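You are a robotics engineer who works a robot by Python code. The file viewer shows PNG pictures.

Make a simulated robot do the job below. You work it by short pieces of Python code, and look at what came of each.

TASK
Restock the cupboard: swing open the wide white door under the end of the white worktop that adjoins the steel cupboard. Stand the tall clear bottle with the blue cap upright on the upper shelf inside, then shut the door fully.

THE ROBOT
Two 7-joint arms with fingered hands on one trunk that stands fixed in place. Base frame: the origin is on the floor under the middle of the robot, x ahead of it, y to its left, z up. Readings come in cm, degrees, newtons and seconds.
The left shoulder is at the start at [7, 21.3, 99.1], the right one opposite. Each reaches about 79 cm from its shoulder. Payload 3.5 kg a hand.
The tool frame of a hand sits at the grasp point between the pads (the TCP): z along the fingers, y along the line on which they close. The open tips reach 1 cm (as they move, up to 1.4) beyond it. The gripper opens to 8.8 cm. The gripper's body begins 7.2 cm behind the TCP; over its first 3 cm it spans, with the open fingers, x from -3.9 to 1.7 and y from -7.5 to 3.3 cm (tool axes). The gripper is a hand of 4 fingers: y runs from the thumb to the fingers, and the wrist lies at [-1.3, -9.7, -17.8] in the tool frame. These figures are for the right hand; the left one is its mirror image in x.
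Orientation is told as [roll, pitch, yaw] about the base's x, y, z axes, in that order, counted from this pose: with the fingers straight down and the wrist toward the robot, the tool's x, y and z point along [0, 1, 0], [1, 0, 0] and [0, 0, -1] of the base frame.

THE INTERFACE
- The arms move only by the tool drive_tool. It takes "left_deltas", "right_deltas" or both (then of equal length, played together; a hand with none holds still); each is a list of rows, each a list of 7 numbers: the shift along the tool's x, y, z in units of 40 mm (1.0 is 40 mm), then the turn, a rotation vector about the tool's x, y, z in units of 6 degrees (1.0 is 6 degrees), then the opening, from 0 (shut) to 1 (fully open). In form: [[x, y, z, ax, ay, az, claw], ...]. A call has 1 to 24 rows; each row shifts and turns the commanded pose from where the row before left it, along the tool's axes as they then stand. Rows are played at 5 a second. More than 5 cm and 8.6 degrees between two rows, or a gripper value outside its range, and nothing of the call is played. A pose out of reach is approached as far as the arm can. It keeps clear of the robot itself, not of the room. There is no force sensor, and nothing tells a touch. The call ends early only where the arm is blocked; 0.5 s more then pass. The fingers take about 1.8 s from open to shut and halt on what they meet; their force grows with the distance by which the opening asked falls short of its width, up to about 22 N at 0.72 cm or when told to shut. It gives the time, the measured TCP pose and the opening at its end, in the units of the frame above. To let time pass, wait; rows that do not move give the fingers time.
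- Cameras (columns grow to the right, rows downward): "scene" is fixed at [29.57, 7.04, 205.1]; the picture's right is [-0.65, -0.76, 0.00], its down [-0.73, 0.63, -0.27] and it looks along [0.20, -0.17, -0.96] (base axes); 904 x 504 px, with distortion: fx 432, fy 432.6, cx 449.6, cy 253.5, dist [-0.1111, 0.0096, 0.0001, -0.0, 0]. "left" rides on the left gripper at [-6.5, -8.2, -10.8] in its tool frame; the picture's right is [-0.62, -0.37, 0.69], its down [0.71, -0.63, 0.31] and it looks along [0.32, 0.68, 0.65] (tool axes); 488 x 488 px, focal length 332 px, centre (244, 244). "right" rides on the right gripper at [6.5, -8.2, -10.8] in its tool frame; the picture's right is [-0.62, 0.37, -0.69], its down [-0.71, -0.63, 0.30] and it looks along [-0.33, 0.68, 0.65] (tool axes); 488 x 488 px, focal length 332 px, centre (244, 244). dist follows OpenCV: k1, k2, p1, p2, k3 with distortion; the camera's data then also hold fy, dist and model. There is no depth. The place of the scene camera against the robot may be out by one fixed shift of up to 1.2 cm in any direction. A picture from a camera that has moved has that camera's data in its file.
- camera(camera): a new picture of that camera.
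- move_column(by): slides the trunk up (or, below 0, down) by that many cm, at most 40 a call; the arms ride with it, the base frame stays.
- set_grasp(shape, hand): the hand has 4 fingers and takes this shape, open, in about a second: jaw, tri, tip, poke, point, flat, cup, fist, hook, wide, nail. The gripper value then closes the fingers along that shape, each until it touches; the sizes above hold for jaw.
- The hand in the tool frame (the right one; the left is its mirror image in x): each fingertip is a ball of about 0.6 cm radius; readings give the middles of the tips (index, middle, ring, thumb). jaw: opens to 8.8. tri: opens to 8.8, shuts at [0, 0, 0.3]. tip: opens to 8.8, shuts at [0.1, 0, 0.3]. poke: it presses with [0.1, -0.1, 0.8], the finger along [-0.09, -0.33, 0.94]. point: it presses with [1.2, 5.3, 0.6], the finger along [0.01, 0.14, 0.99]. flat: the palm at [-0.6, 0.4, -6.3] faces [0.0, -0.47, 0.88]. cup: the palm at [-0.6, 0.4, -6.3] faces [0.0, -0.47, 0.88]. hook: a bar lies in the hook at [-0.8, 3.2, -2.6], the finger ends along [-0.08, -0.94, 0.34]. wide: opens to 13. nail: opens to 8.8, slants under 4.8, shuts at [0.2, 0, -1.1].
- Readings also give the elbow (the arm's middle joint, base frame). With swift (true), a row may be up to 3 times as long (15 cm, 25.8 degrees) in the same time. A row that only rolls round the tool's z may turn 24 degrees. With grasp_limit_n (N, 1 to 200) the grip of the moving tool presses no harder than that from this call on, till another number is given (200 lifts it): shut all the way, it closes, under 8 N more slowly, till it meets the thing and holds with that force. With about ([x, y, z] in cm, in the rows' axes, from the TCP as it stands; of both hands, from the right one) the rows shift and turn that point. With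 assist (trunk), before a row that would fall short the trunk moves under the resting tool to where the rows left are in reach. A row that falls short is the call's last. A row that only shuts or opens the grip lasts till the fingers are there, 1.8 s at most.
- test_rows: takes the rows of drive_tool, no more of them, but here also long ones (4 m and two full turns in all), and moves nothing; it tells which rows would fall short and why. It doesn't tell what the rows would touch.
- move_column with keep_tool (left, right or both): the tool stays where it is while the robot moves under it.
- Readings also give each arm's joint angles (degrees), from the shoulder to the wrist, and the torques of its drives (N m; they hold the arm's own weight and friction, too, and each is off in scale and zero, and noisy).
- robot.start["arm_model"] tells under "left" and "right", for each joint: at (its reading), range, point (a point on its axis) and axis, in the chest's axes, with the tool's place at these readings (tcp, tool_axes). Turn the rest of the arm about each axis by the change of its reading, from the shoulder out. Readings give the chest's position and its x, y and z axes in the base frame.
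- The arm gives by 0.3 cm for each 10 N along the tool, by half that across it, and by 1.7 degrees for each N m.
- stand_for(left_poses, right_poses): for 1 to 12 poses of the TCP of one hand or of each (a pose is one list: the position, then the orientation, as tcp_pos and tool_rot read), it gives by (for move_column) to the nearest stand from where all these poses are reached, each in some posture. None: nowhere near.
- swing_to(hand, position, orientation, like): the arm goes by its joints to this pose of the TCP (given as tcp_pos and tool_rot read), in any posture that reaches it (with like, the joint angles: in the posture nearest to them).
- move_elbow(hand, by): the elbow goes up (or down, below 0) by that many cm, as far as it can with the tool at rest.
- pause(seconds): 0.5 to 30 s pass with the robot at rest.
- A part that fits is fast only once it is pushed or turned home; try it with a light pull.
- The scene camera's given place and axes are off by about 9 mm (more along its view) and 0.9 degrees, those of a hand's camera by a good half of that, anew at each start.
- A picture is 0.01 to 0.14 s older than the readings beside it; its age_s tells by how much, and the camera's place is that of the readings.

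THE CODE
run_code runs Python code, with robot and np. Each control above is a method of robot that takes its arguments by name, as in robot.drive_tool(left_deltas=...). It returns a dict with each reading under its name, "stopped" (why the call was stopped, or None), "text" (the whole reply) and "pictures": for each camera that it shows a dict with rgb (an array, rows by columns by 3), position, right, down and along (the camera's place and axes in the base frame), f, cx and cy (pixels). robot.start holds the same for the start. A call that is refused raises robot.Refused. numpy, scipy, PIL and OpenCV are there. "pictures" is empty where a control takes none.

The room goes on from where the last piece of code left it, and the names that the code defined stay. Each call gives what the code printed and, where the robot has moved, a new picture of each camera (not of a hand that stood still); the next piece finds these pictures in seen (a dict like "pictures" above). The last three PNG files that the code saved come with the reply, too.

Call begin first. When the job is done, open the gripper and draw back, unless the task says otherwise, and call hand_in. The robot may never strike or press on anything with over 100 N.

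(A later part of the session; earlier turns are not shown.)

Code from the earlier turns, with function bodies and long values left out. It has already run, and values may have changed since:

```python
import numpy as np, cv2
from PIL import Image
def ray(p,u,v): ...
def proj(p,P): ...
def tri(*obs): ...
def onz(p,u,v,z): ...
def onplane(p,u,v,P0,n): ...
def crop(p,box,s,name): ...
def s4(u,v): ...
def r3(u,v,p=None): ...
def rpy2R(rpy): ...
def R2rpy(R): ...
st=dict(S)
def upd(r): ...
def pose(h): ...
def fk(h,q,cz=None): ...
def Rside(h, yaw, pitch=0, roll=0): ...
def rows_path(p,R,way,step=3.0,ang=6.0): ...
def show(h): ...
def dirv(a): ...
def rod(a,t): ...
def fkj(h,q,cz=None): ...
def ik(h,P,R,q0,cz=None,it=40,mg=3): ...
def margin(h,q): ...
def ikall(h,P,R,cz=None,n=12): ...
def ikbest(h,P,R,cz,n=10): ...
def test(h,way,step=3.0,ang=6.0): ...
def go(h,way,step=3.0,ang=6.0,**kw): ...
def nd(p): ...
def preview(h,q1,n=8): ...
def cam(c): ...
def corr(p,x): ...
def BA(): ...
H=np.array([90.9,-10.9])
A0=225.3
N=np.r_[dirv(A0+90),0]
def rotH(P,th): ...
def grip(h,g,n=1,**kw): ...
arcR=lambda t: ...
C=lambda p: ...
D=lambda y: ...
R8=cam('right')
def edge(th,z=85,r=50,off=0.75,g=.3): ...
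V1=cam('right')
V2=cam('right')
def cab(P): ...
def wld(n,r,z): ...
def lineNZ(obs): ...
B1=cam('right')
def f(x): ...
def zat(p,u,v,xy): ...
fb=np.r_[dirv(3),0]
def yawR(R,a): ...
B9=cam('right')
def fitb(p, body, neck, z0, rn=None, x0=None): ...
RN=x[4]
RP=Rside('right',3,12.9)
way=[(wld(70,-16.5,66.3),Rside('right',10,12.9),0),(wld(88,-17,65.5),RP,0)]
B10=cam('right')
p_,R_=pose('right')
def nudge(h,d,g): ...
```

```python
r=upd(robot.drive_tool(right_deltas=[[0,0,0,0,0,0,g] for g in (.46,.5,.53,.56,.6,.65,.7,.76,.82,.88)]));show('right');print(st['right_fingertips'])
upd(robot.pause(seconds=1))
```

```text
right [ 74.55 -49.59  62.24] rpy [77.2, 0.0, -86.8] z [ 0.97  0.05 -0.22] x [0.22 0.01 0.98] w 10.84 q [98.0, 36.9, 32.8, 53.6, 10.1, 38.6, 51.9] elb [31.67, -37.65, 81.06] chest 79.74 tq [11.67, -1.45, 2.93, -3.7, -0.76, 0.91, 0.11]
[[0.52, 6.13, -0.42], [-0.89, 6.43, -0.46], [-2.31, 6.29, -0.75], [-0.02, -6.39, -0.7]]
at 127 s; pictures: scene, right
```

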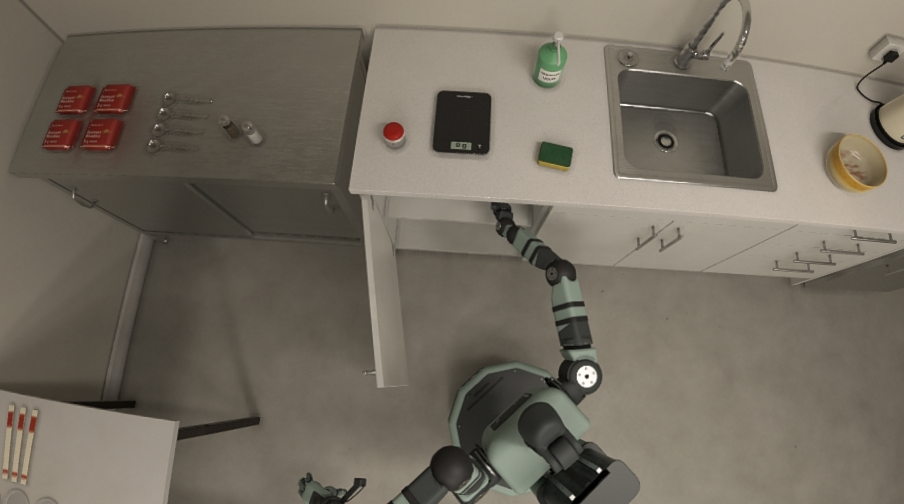

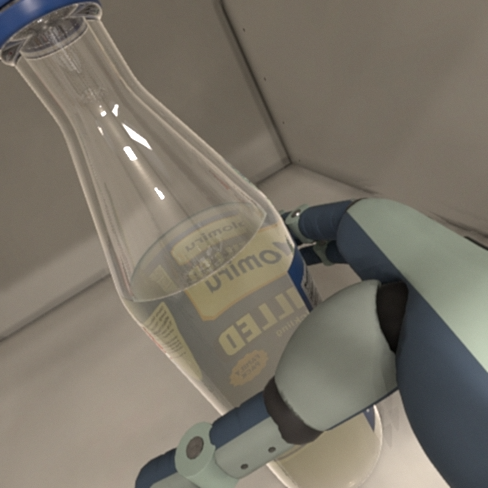

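```python
p_,R_=pose('right');a=p_-7*fb+[0,0,.8];print(cab(a))
way=[(a,R_,.88),(wld(72,-14,65),R_,.88),(wld(60,-16,66),Rside('right',15,14),.88)]
test('right',way)
go('right',way[:2],step=1.3);B11=cam('right')
go('right',way[2:],step=2);B12=cam('right')
crop(B11,(0,0,488,488),3,'a.png');crop(B12,(0,0,488,488),3,'b.png')
```

```text
[ 83.15 -12.02  63.05]
every row is in reach
right fingertips at the last pose, as now bent (base frame): [[55.4, -37.0, 66.6], [55.0, -37.3, 65.3], [54.4, -37.4, 64.0], [51.7, -24.9, 66.2]]
right [ 61.02 -40.76  65.17] rpy [77.3, 0.0, -86.9] z [ 0.97  0.05 -0.22] x [0.22 0.01 0.98] w 10.86 q [116.8, 56.7, 36.9, 107.7, 24.3, 72.2, 49.0] elb [23.87, -45.03, 85.87] chest 79.83 tq [8.46, -3.57, 5.37, -1.31, -0.62, 0.79, 0.08]
right [ 54.15 -30.9   66.08] rpy [75.9, -0.4, -75.3] z [ 0.94  0.24 -0.24] x [0.23 0.07 0.97] w 10.86 q [121.2, 59.0, 34.9, 130.2, 22.5, 82.5, 44.1] elb [22.43, -45.79, 86.41] chest 80.1 tq [7.1, -2.93, 5.45, -0.07, -0.6, 0.89, 0.05]
at 133 s; pictures: scene, right, a.png, b.png
```

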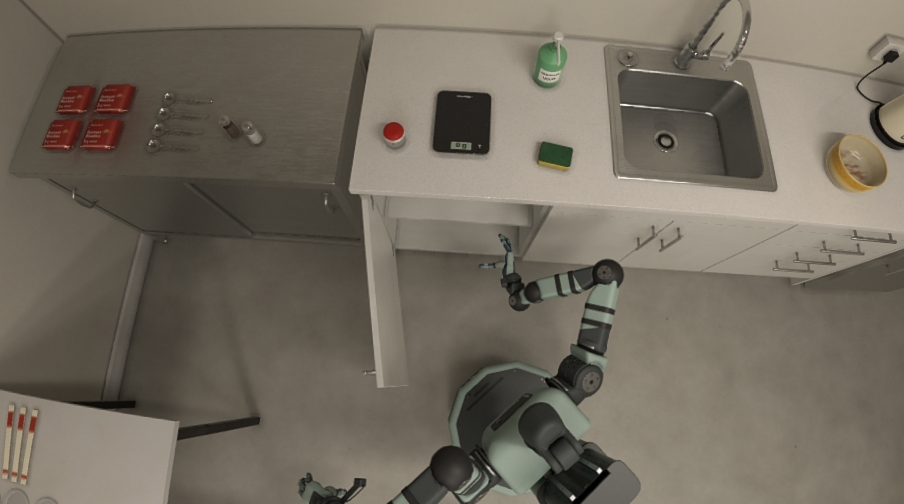

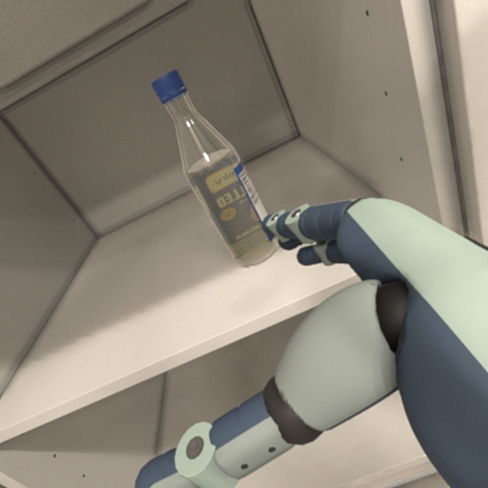

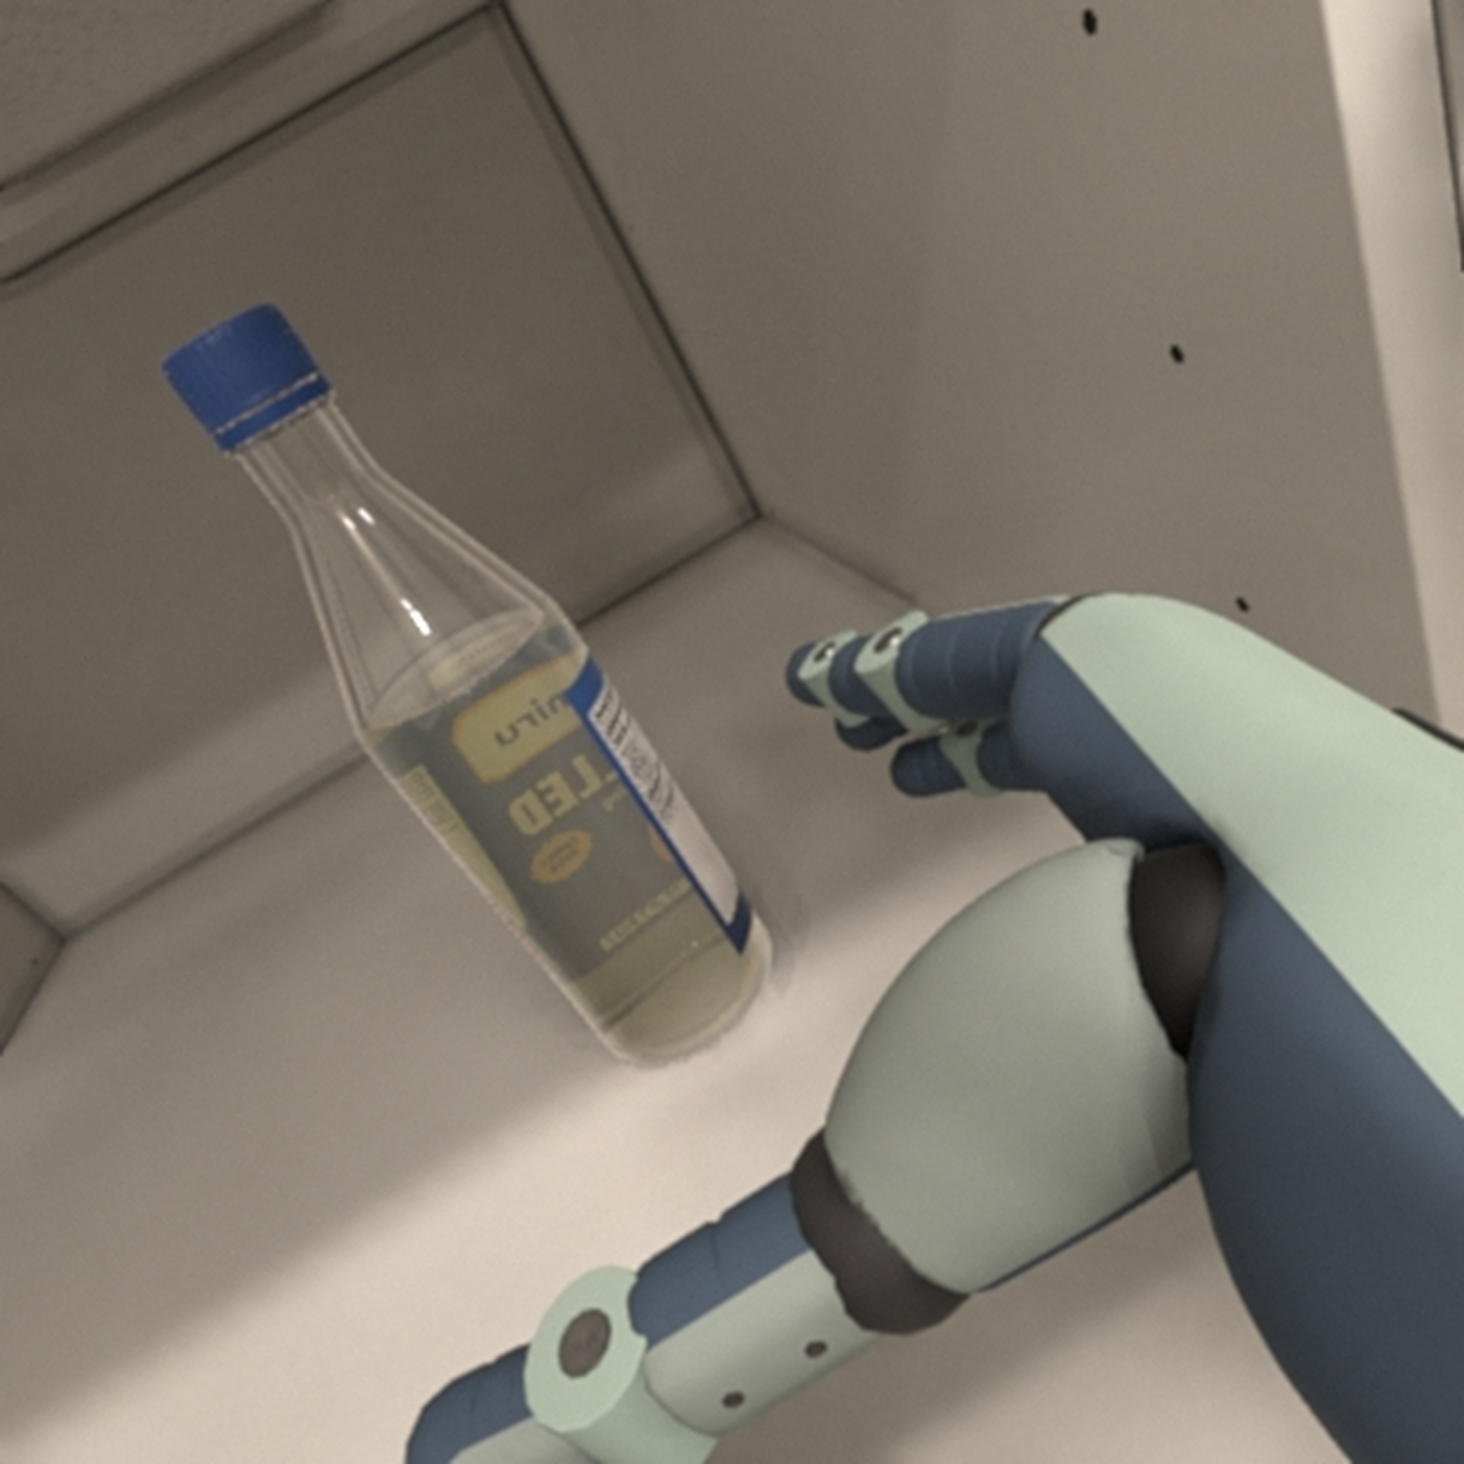

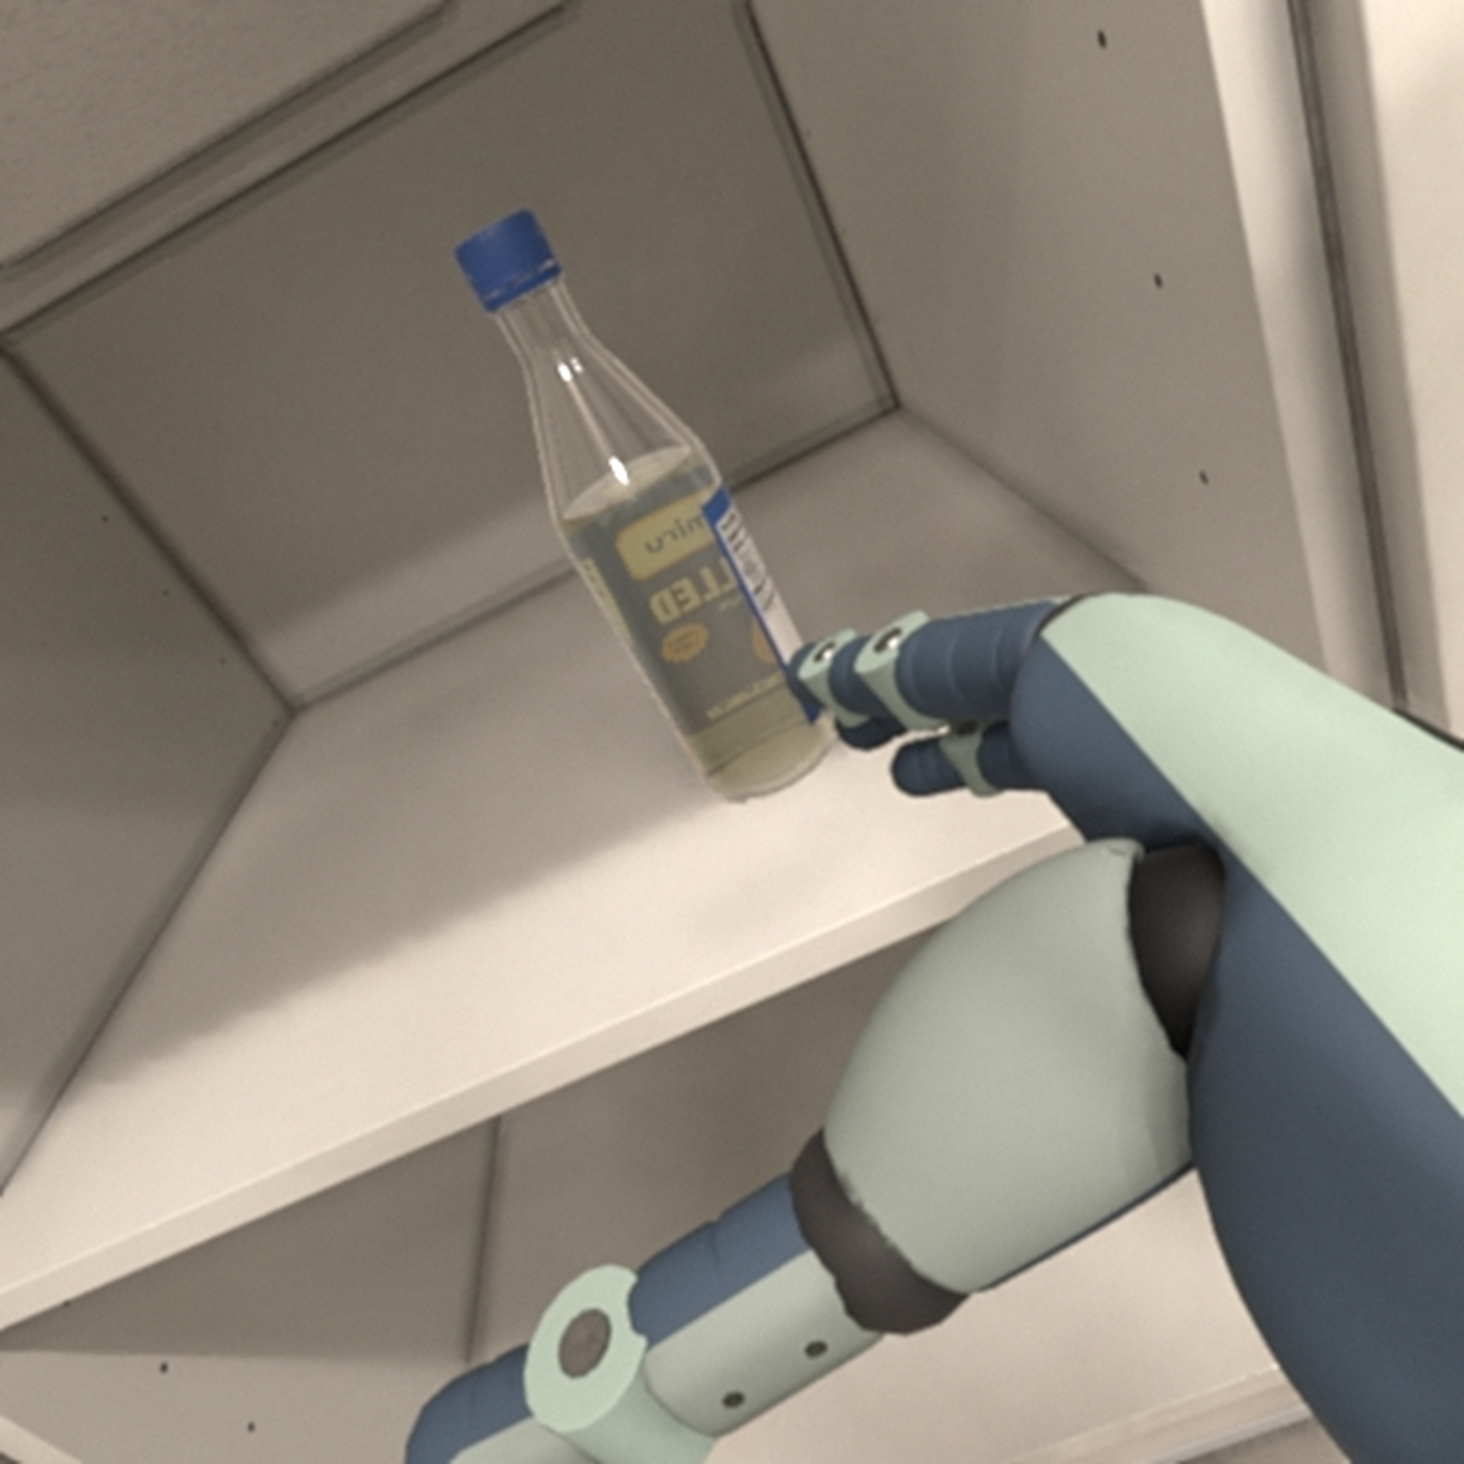

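```python
top=tri(r3(218,335,C(B11)),r3(491,230,C(B12)))[0];base=tri(r3(690,1000,C(B11)),r3(768,755,C(B12)))[0]
print('cap',cab(top),'base',cab(base))
upd(robot.set_grasp(shape='jaw',hand='right'))
way=[([49,-26,59],Rside('right',25,50),.7),([47,-22,55],D(-30),.7)]
test('right',way)
```

```text
cap [ 87.04 -16.39  75.72] base [ 85.43 -16.37  53.77]
every row is in reach
right fingertips at the last pose, as now bent (base frame): [[51.1, -23.8, 54.5], [50.8, -25.2, 54.5], [50.2, -26.4, 54.8], [42.5, -19.3, 54.7]]
at 134 s; pictures: scene, right
```

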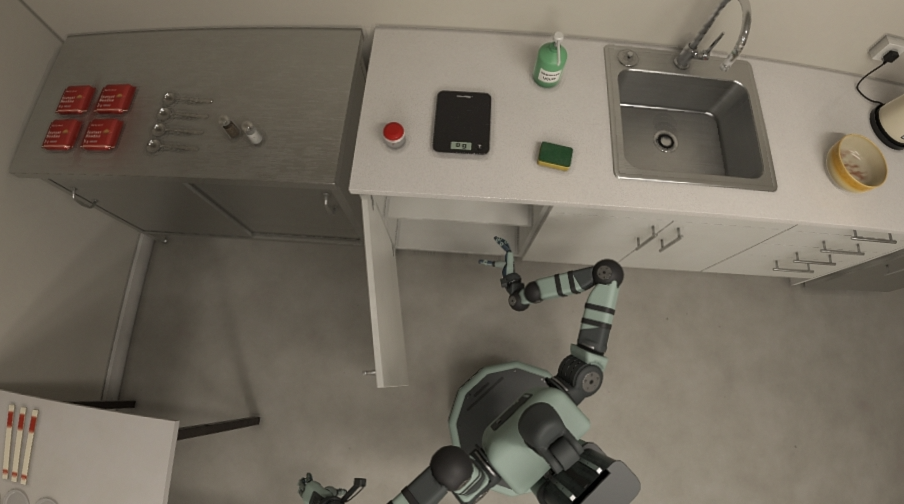

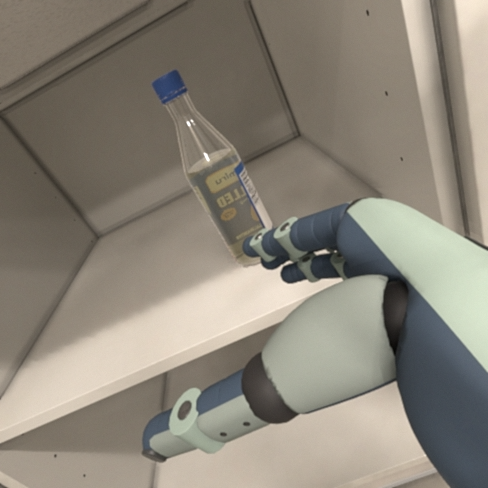

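```python
r=go('right',way);assert not r['stopped']
print(cab(st['right_elbow']))
r=upd(robot.move_column(by=40));show('right');assert not r['stopped']
r=upd(robot.move_column(by=3));show('right')
way=[([46,-8,96],D(20),.7),edge(80.6,94,g=.7)]
test('right',way+[edge(80.6,85,g=.7)]+[edge(t) for t in (70,60,50,40,30,20,12)],step=10,ang=20)
```

```text
right [ 47.07 -21.88  54.69] rpy [0.2, 0.4, -30.0] z [-0.    0.01 -1.  ] x [0.5  0.87 0.  ] w 6.15 q [35.9, 40.9, 127.7, 124.7, -44.9, 113.7, -144.2] elb [22.43, -38.67, 61.96] chest 80.26 tq [7.16, 2.1, 4.66, 2.69, -0.16, -0.5, 0.17]
[43.14 11.71 61.96]
right [ 46.95 -21.93  94.75] rpy [0.2, 0.4, -30.0] z [-0.    0.01 -1.  ] x [0.5  0.87 0.  ] w 6.15 q [35.9, 41.0, 127.8, 125.0, -44.7, 113.9, -143.9] elb [22.51, -38.96, 102.29] chest 120.09 tq [7.78, 2.7, 4.97, 2.97, -0.03, -0.28, 0.12]
right [ 47.08 -21.84  97.66] rpy [0.3, 0.4, -29.9] z [-0.    0.01 -1.  ] x [0.5  0.87 0.01] w 6.15 q [35.9, 40.9, 128.2, 125.0, -44.5, 114.1, -144.1] elb [22.29, -38.76, 104.8] chest 123.02 tq [7.76, 2.67, 4.68, 2.87, 0.0, -0.31, 0.16]
right hand would fall short: row 3, 4, 5, 6, 7, 8, 9, 10, 11, 12, 13, 14 (row 3: joint 3, 7 at its end (1 is at the shoulder); short by 4.4 cm and 17.0 degrees; another posture of the arm reaches the last pose; with assist the robot looks for a place from which the rows are in reach)
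right fingertips at the last pose, as now bent (base frame): [[47.1, -36.3, 84.8], [48.2, -35.5, 84.9], [49.3, -34.7, 85.2], [51.5, -42.1, 85.0]]
at 145 s; pictures: scene, right, left
```

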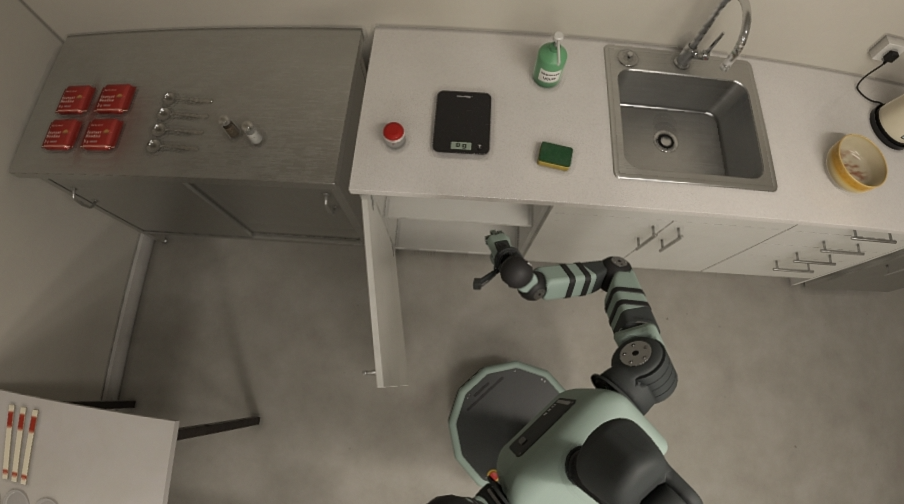

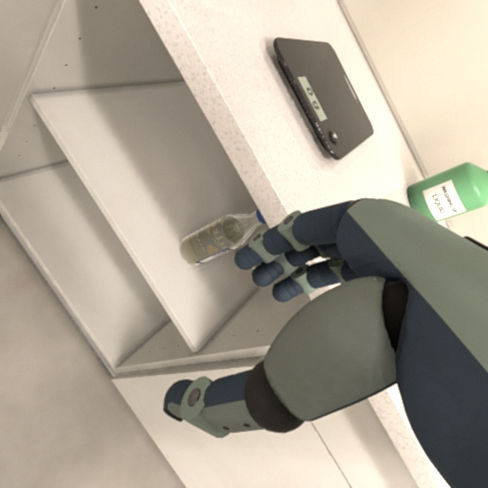

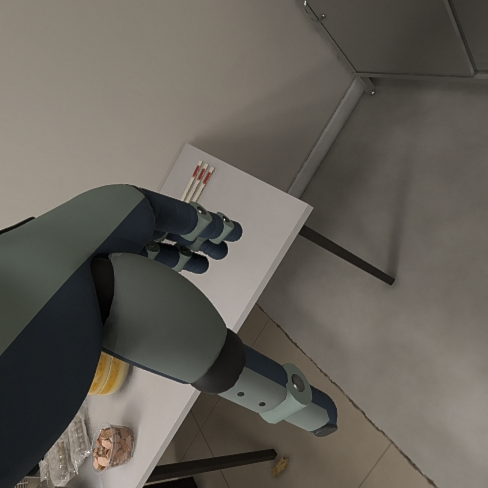

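```python
r=upd(robot.move_elbow(hand='right',by=28));show('right');print(r['stopped'])
test('right',way+[edge(80.6,85,g=.7)]+[edge(t) for t in (70,60,50,40,30,20,12)],step=10,ang=20)
```

```text
right [ 46.92 -21.9   97.7 ] rpy [0.2, 0.3, -29.9] z [-0.    0.01 -1.  ] x [0.5  0.87 0.  ] w 6.15 q [43.3, 43.9, 117.2, 124.5, -55.4, 115.3, -146.8] elb [23.69, -39.95, 107.27] chest 123.13 tq [7.3, 1.72, 5.51, 2.58, 0.04, -0.34, 0.1]
None
right hand would fall short: row 3, 4, 5, 6, 7, 8, 9, 10, 11, 12, 13, 14 (row 3: joint 3, 7 at its end (1 is at the shoulder); short by 4.4 cm and 17.0 degrees; another posture of the arm reaches the last pose; with assist the robot looks for a place from which the rows are in reach)
right fingertips at the last pose, as now bent (base frame): [[47.2, -36.2, 84.7], [48.3, -35.4, 84.8], [49.5, -34.6, 85.1], [51.7, -42.1, 84.9]]
at 146 s; pictures: scene
```

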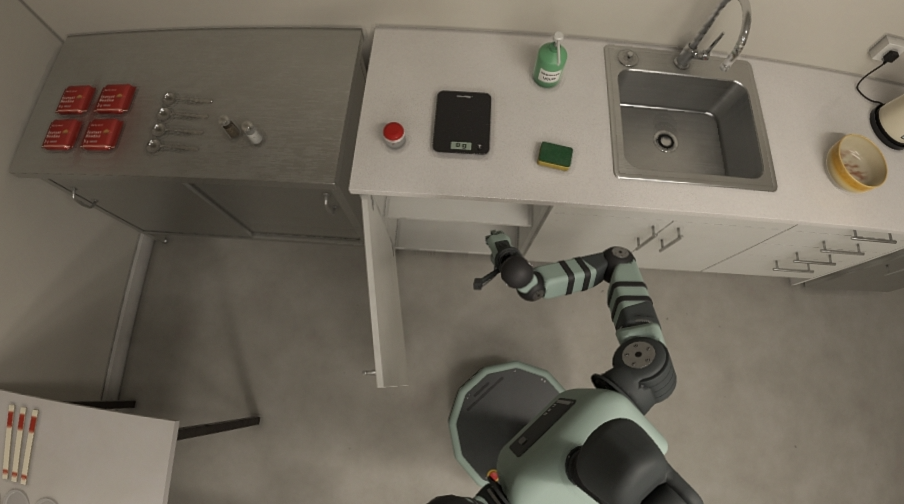

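```python
Pt=np.array([46,-12,101.]);Rt=D(20)
q1,e=ik('right',Pt,Rt,[115,20,45,115,30,15,-40]);print(q1,e)
q0=np.array(st['right_joint angles'])
for s in np.linspace(0,1,11):
    p,R,pts,_=fkj('right',q0+(q1-q0)*s);c=p+R@np.array([6.5,-8.2,-10.8]);print(p.round(0),'n',round(p@N),'cam',c.round(0),'elb',pts[3].round(0),'wr',pts[5].round(0))
test('right',[([50,-22,102],Rside('right',35,50),.7),([56,-22,104],Rside('right',45,30),.7)])
```

```text
[128.71  32.94  43.78 127.43  37.93  21.   -25.81] 0.001237447140205836
[ 47. -22.  98.] n 49 cam [ 43. -12. 109.] elb [ 24. -40. 107.] wr [ 38. -18. 116.]
[ 51. -19. 102.] n 50 cam [ 44.  -9. 111.] elb [ 26. -39. 110.] wr [ 38. -15. 117.]
[ 54. -15. 106.] n 49 cam [ 44.  -6. 113.] elb [ 28. -39. 112.] wr [ 37. -12. 118.]
[ 55. -10. 110.] n 46 cam [ 43.  -3. 115.] elb [ 30. -38. 115.] wr [ 37. -10. 118.]
[ 55.  -5. 112.] n 42 cam [ 41.  -0. 115.] elb [ 31. -38. 118.] wr [ 36.  -9. 118.]
[ 53.  -0. 112.] n 38 cam [ 39.   1. 115.] elb [ 32. -37. 121.] wr [ 36.  -8. 118.]
[ 51.   2. 110.] n 35 cam [ 37.   1. 114.] elb [ 32. -37. 124.] wr [ 36.  -9. 117.]
[ 50.   2. 108.] n 34 cam [ 36.   0. 113.] elb [ 32. -37. 128.] wr [ 36.  -9. 117.]
[ 48.  -0. 104.] n 34 cam [ 35.  -2. 112.] elb [ 31. -36. 131.] wr [ 36. -11. 117.]
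[ 47.  -5. 102.] n 37 cam [ 35.  -5. 111.] elb [ 30. -36. 135.] wr [ 37. -14. 118.]
[ 46. -12. 101.] n 41 cam [ 36.  -9. 112.] elb [ 29. -36. 138.] wr [ 37. -17. 119.]
right hand would fall short: row 10, 11, 12 (row 10: joint 3, 5 at its end (1 is at the shoulder); short by 0.9 cm and 3.0 degrees; another posture of the arm reaches the last pose; with assist the robot looks for a place from which the rows are in reach)
right fingertips at the last pose, as now bent (base frame): [[59.0, -24.1, 104.4], [58.5, -24.7, 103.2], [57.8, -25.4, 102.2], [53.5, -19.3, 104.0]]
at 146 s; pictures: scene
```

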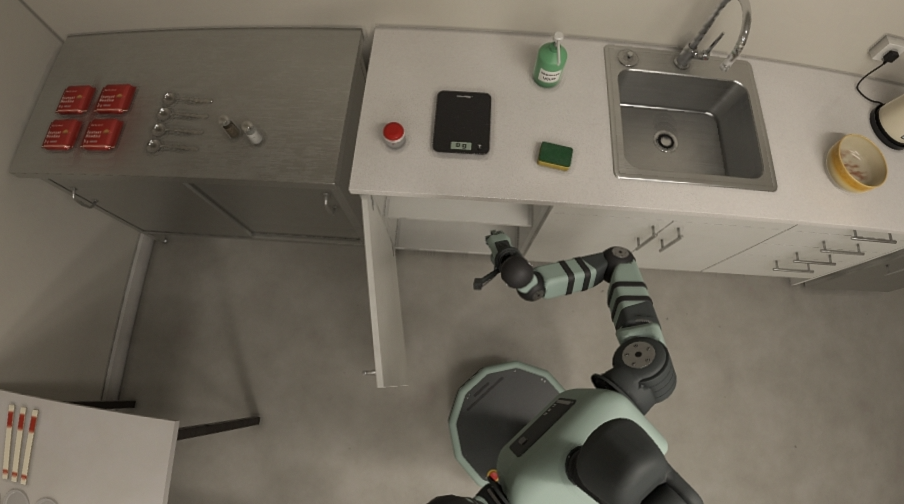

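```python
r=upd(robot.swing_to(hand='right',position=[46,-12,101],orientation=[0,0,20],like=[float(x) for x in q1]));show('right');print(r['stopped'])
test('right',[edge(80.6,94,g=.7),edge(80.6,85,g=.7)]+[edge(t) for t in (70,60,50,40,30,20,12)],step=10,ang=20)
```

```text
right [ 46.06 -11.91 101.06] rpy [0.1, 0.1, 20.0] z [-0.  0. -1.] x [-0.34  0.94  0.  ] w 6.15 q [129.9, 32.3, 42.7, 127.9, 37.0, 20.9, -25.2] elb [28.21, -35.31, 138.39] chest 123.12 tq [8.73, -1.0, 4.58, -1.45, -0.25, 0.61, 0.17]
None
every row is in reach
right fingertips at the last pose, as now bent (base frame): [[47.1, -36.3, 84.5], [48.2, -35.5, 84.7], [49.4, -34.7, 85.0], [51.6, -42.2, 84.8]]
at 149 s; pictures: scene, right
```

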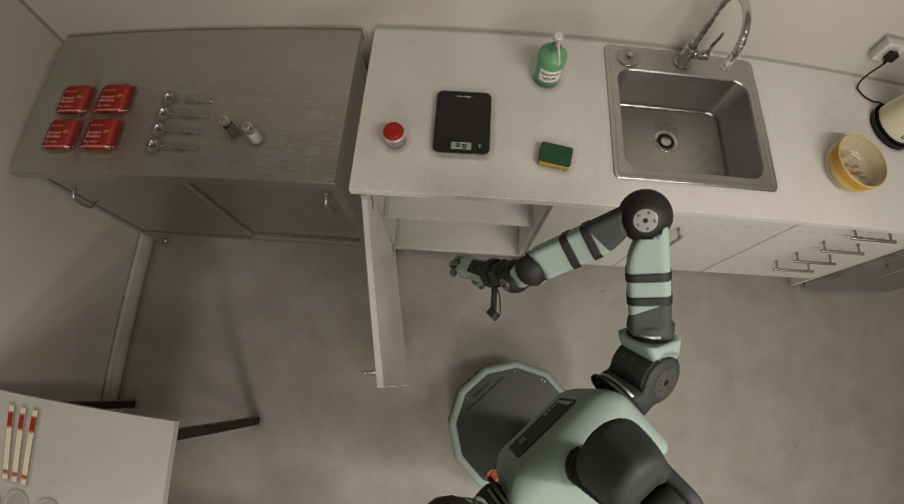

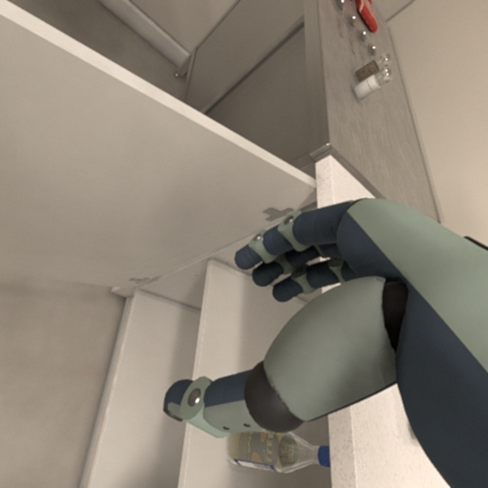

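```python
go('right',[edge(80.4,93,g=.7)],step=3);K=cam('right')
im=K['rgb'].copy()
for off in(-0.15,1.65):
    for rr in np.arange(35,59.5,2):
        u,v=proj(C(K),edge(80.4,87,rr,off)[0]);cv2.circle(im,(int(round(u)),int(round(v))),1,(255,0,0),-1)
Image.fromarray(im).resize((976,976),Image.LANCZOS).save('a.png')
```

```text
right [49.8  17.05 92.87] rpy [0.0, -0.1, 54.8] z [ 0.  0. -1.] x [-0.82  0.58  0.  ] w 6.15 q [105.1, -12.6, 49.8, 76.8, 21.3, 1.4, -46.5] elb [34.56, -12.78, 128.54] chest 123.03 tq [10.94, 1.86, 4.4, -2.19, -0.83, 0.55, 0.09]
at 152 s; pictures: scene, right, a.png
```

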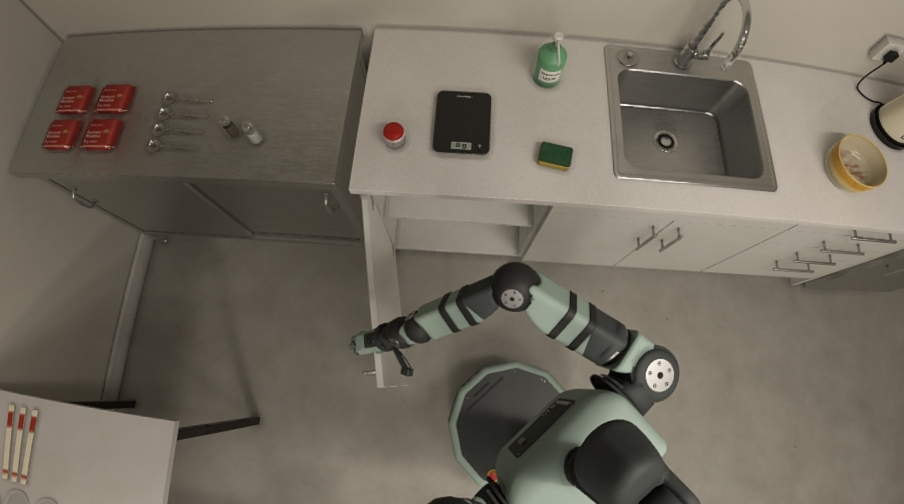

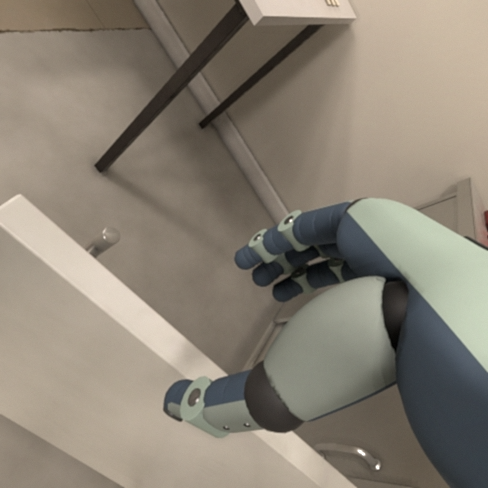

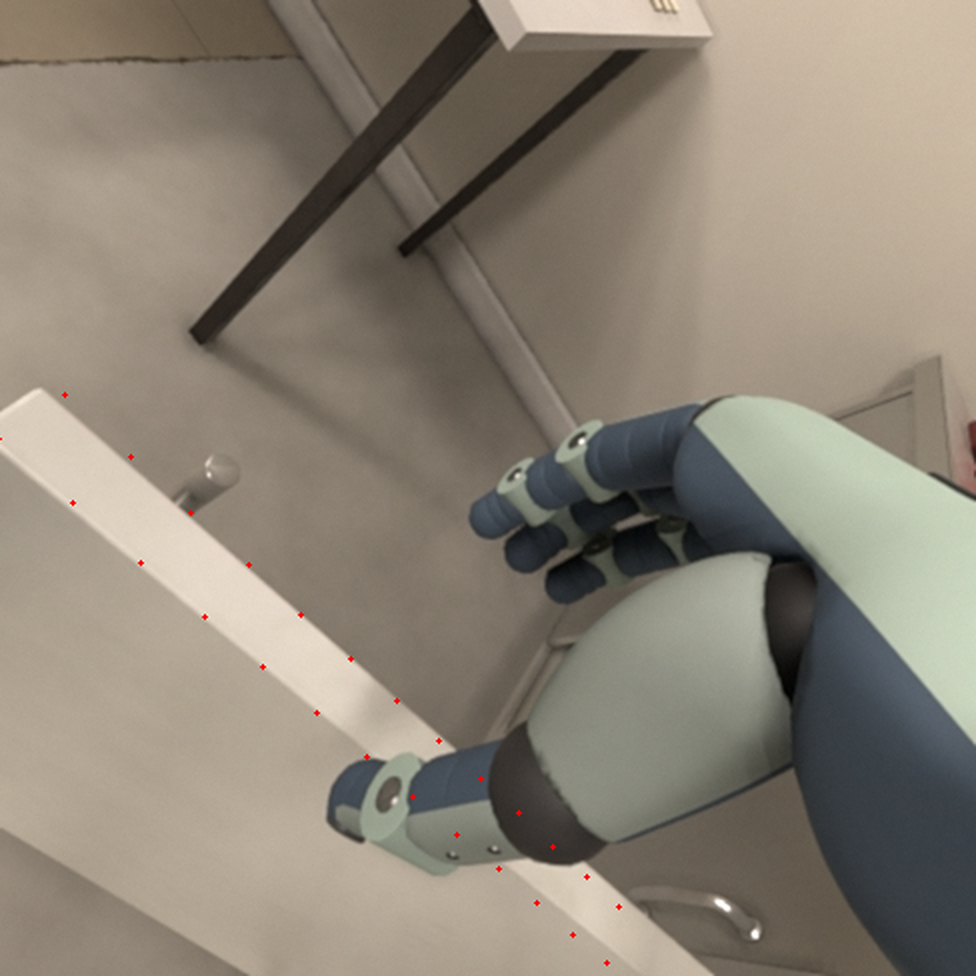

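```python
go('right',[edge(80.4,85,g=.7)],step=1.5)
grip('right',.28,1)
r=go('right',[edge(t,g=.28) for t in (79.5,78,76,73,70,67,64,61,58,55,52,49,46,43,40,37,34,31,28,25,22.5,20.5,19,18)],step=1.4);print(edge(18)[0],st['right_fingertips'])
```

```text
right [49.28 17.33 85.14] rpy [-0.1, -0.1, 54.8] z [ 0.  0. -1.] x [-0.82  0.58 -0.  ] w 6.15 q [93.6, -16.1, 44.2, 68.4, 16.9, 4.6, -50.4] elb [34.83, -11.05, 122.47] chest 122.86 tq [10.98, 0.64, 4.26, -1.89, -0.82, 0.53, 0.17]
right [49.32 17.37 85.15] rpy [-0.1, -0.1, 54.8] z [ 0.  0. -1.] x [-0.82  0.58 -0.  ] w 2.28 q [93.6, -16.1, 44.2, 68.3, 16.8, 4.5, -50.4] elb [34.96, -10.96, 122.27] chest 122.85 tq [10.89, 0.26, 4.24, -1.91, -0.69, 0.41, 0.13]
[[0.55, 1.67, 0.27], [-0.89, 1.71, 0.35], [-2.28, 1.89, 0.03], [-0.05, -1.71, 0.31]]
right [ 46.88 -34.77  85.01] rpy [0.2, -0.1, 117.3] z [-0. -0. -1.] x [-0.89 -0.46  0.  ] w 2.35 q [96.0, 33.6, 6.6, 57.3, -24.5, -67.8, -127.0] elb [31.83, -37.31, 122.86] chest 123.42 tq [10.91, -0.74, 0.72, -2.71, -0.42, -0.17, 0.13]
[ 46.81 -34.5   85.  ] [[0.41, 1.79, 0.43], [-0.82, 1.76, 0.25], [-2.28, 1.89, 0.03], [0.02, -1.89, 0.29]]
at 166 s; pictures: scene, right
```

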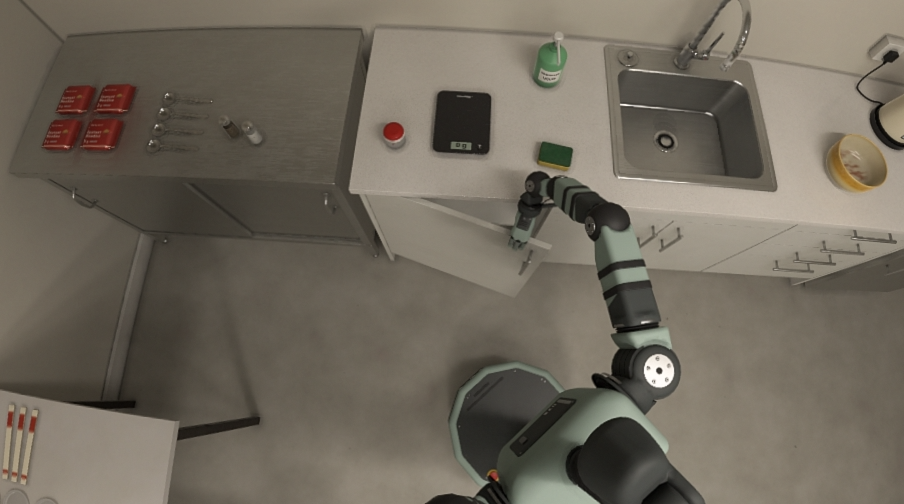

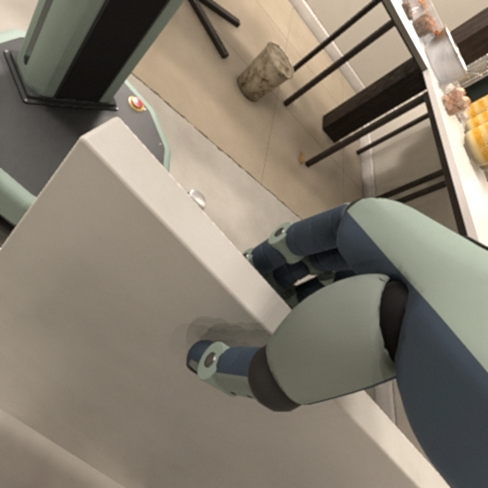

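```python
grip('right',.6,1)
go('right',[edge(18,95,g=.6)],step=2)
def face(th,d,yaw=-20,r=44,z=74,pit=40):
    P=H+r*dirv(A0-th)-d*dirv(A0-th+90);return (np.r_[P,z],Rside('right',yaw,pit),0)
way=[([46,-30,96],D(60),.5),([44,-30,96],D(0),.3),([43,-28,96],D(-60),0),([47,-24,93],Rside('right',0,65),0),face(18,7,-8,z=82,pit=50),face(18,6,-12)]
print([w[0] for w in way])
test('right',way+[face(t,1.5,-20) for t in(12,6,0)],step=10,ang=20)
```

```text
right [ 46.87 -34.73  85.02] rpy [0.2, -0.1, 117.3] z [-0. -0. -1.] x [-0.89 -0.46  0.  ] w 5.39 q [96.1, 33.5, 6.5, 57.4, -24.5, -67.7, -126.9] elb [32.08, -37.33, 123.38] chest 123.42 tq [10.71, -0.94, 0.87, -2.95, -0.46, -0.3, 0.12]
[[0.47, 3.18, 0.52], [-0.89, 3.17, 0.32], [-2.33, 3.17, 0.01], [0.09, -3.31, 0.27]]
right [ 46.67 -34.5   95.17] rpy [0.2, -0.1, 117.3] z [-0. -0. -1.] x [-0.89 -0.46  0.  ] w 5.39 q [116.3, 33.1, -2.5, 71.2, -25.6, -70.5, -123.3] elb [30.44, -37.51, 131.57] chest 123.42 tq [10.26, -3.21, 1.48, -3.38, -0.37, -0.37, 0.17]
[[46, -30, 96], [44, -30, 96], [43, -28, 96], [47, -24, 93], array([ 48.59, -24.86,  82.  ]), array([ 49.05, -25.75,  74.  ])]
every row is in reach
right fingertips at the last pose, as now bent (base frame): [[58.7, -44.2, 74.2], [57.8, -43.9, 73.2], [56.8, -43.5, 72.3], [60.6, -37.9, 73.8]]
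at 169 s; pictures: scene, right
```

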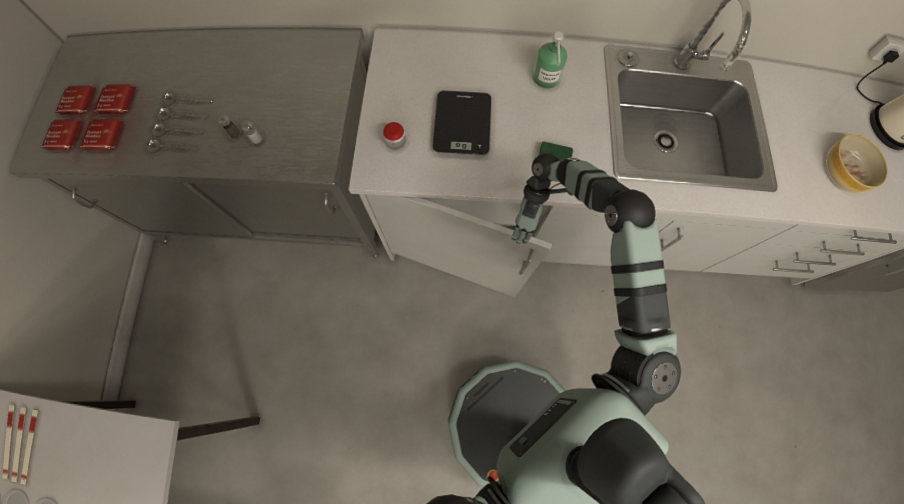

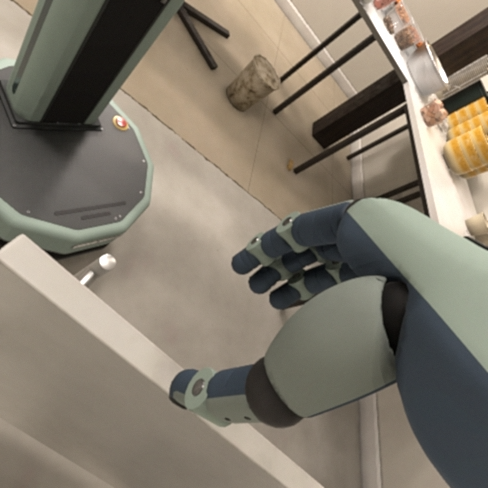

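```python
r=go('right',way[:4]);assert not r['stopped']
r=go('right',way[4:],step=2)
```

```text
right [ 47.01 -23.76  92.76] rpy [25.2, 0.1, -90.0] z [ 0.43  0.   -0.9 ] x [ 0.9  -0.    0.43] w 0.0 q [116.3, -1.6, 27.3, 115.0, 65.6, 8.9, 113.3] elb [34.23, -19.35, 133.81] chest 123.28 tq [9.67, 0.25, 0.9, -0.66, 1.37, 0.38, 0.06]
right [ 49.22 -26.06  74.12] rpy [50.0, -0.2, -101.7] z [ 0.75 -0.16 -0.64] x [ 0.63 -0.13  0.77] w 0.0 q [68.0, -13.1, 11.3, 64.4, 70.7, 20.9, 135.9] elb [32.52, -14.03, 110.06] chest 123.28 tq [9.19, -0.84, -0.66, -0.71, 1.64, 0.41, 0.14]
at 181 s; pictures: scene, right
```

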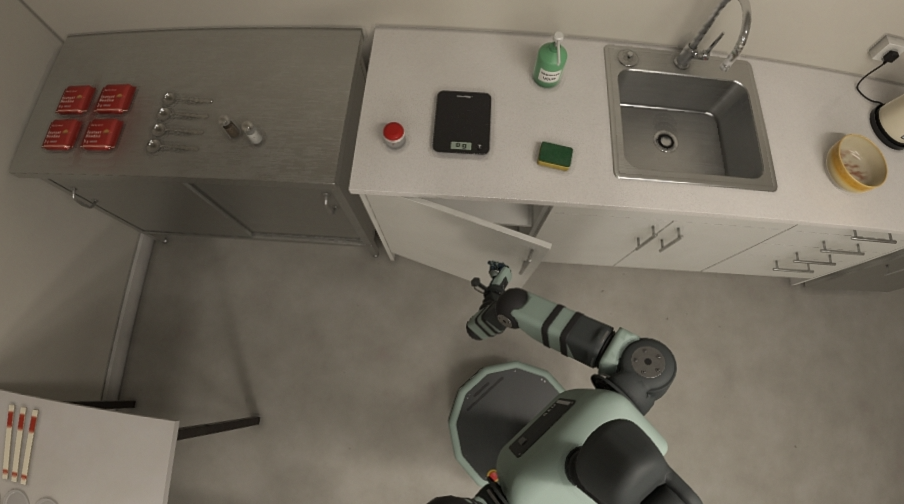

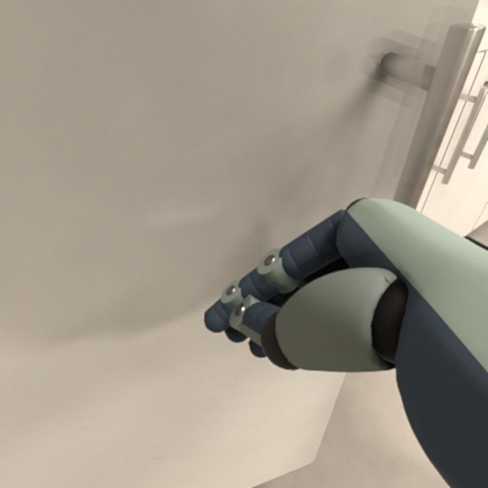

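```python
upd(robot.move_column(by=-6,keep_tool='right'))
way=[face(18,3,-18,z=71)]+[face(t,1.9,-20,z=71) for t in(17,14,11,8,6,4)]
test('right',way+[face(-1,1.9,-20,z=71)])
r=go('right',way,step=0.8)
r=go('right',[face(2,1.9,-20,z=71)],step=0.4);print(cab(pose('right')[0]),st['right_fingertips'])
```

```text
every row is in reach
right fingertips at the last pose, as now bent (base frame): [[59.4, -41.0, 71.2], [58.6, -41.3, 70.1], [57.6, -41.1, 69.2], [58.5, -41.9, 71.0]]
right [ 56.38 -38.49  71.03] rpy [50.1, 0.1, -110.0] z [ 0.72 -0.26 -0.64] x [ 0.6  -0.22  0.77] w 0.0 q [72.1, -0.3, 7.0, 51.5, 56.9, 12.8, 120.0] elb [34.29, -20.85, 105.55] chest 117.46 tq [10.81, -0.36, -1.53, -2.24, 1.51, 0.57, 0.13]
right [ 57.57 -39.71  70.95] rpy [50.1, 0.1, -110.0] z [ 0.72 -0.26 -0.64] x [ 0.6  -0.22  0.77] w 0.0 q [70.4, 0.5, 5.7, 45.9, 54.7, 10.6, 116.7] elb [33.66, -21.24, 104.87] chest 117.46 tq [10.96, 0.01, -1.68, -2.63, 1.45, 0.54, 0.1]
[ 68.85 -12.27  70.95] [[0.54, -0.23, 0.15], [-0.9, 0.22, 0.29], [-2.34, 0.2, 0.02], [-0.04, 0.78, -0.12]]
at 190 s; pictures: scene, right, left
```

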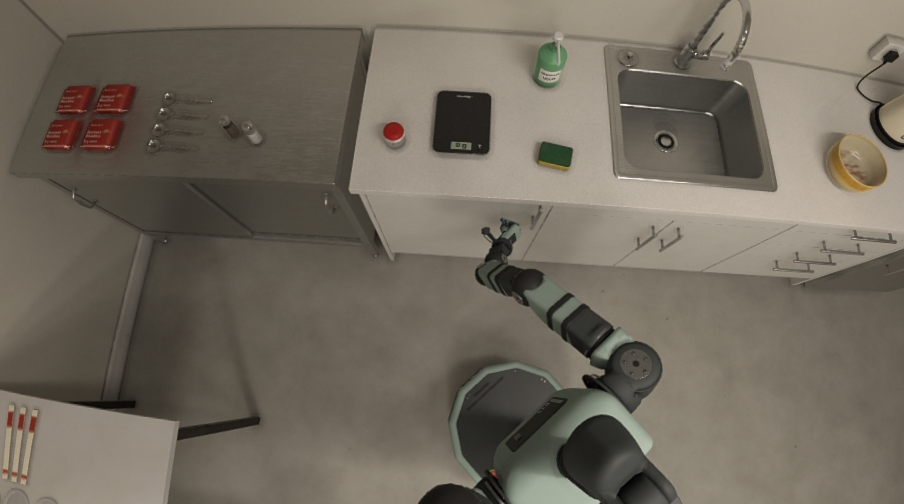

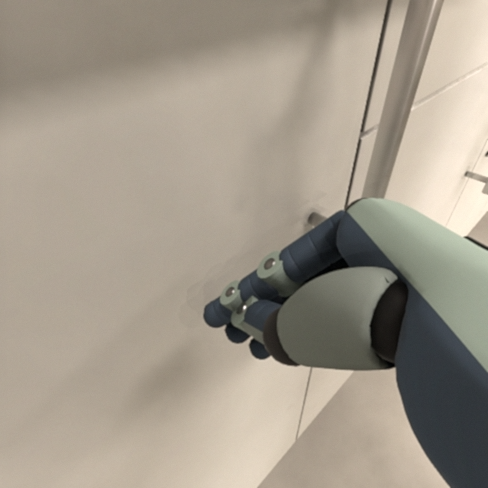

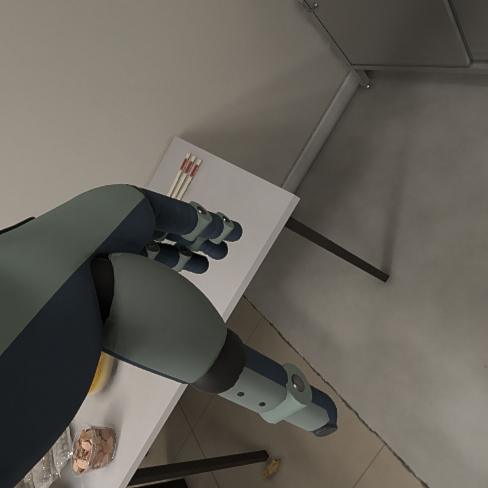

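```python
t0=np.array(st['right_joint torques'])
r=nudge('right',N*0.8,0)
for i in range(9):
    r=nudge('right',N*0.22,0)
    d=np.array(st['right_joint torques'])-t0
    print(cab(pose('right')[0]),d,st['right_fingertips'][0],r['stopped'])
    if r['stopped'] or abs(d[0])>2.5 or abs(d[3])>2 or abs(d[1])>3:break
```

```text
[ 69.8  -12.39  70.96] [-0.34  0.43 -0.14 -0.11 -0.12  0.01 -0.02] [0.52, -0.45, 0.11] None
[ 70.15 -12.47  70.9 ] [-0.07  0.35 -0.17 -0.23 -0.13 -0.01 -0.03] [0.52, -0.45, 0.11] None
[ 70.25 -12.47  70.87] [-0.25  0.4  -0.21 -0.34 -0.1  -0.02 -0.04] [0.52, -0.45, 0.11] None
[ 70.49 -12.51  71.01] [-0.1   0.47 -0.21 -0.29 -0.12  0.02 -0.02] [0.52, -0.45, 0.11] None
[ 70.8  -12.41  70.91] [-0.15  0.49 -0.22 -0.3  -0.14  0.01 -0.01] [0.52, -0.45, 0.11] None
[ 71.04 -12.48  70.98] [-0.1   0.49 -0.27 -0.36 -0.13  0.08 -0.02] [0.52, -0.45, 0.11] None
[ 71.22 -12.51  70.9 ] [-0.04  0.43 -0.41 -0.39 -0.14  0.1  -0.01] [0.52, -0.45, 0.11] None
[ 71.33 -12.28  71.01] [ 0.99  0.88 -0.64 -0.69  0.05  0.48  0.08] [0.39, -0.44, -0.03] None
[ 71.32 -12.38  71.04] [ 1.39  1.46 -1.67 -2.17  0.13  0.89  0.05] [0.45, -0.61, -0.02] None
at 196 s; pictures: scene, right
```

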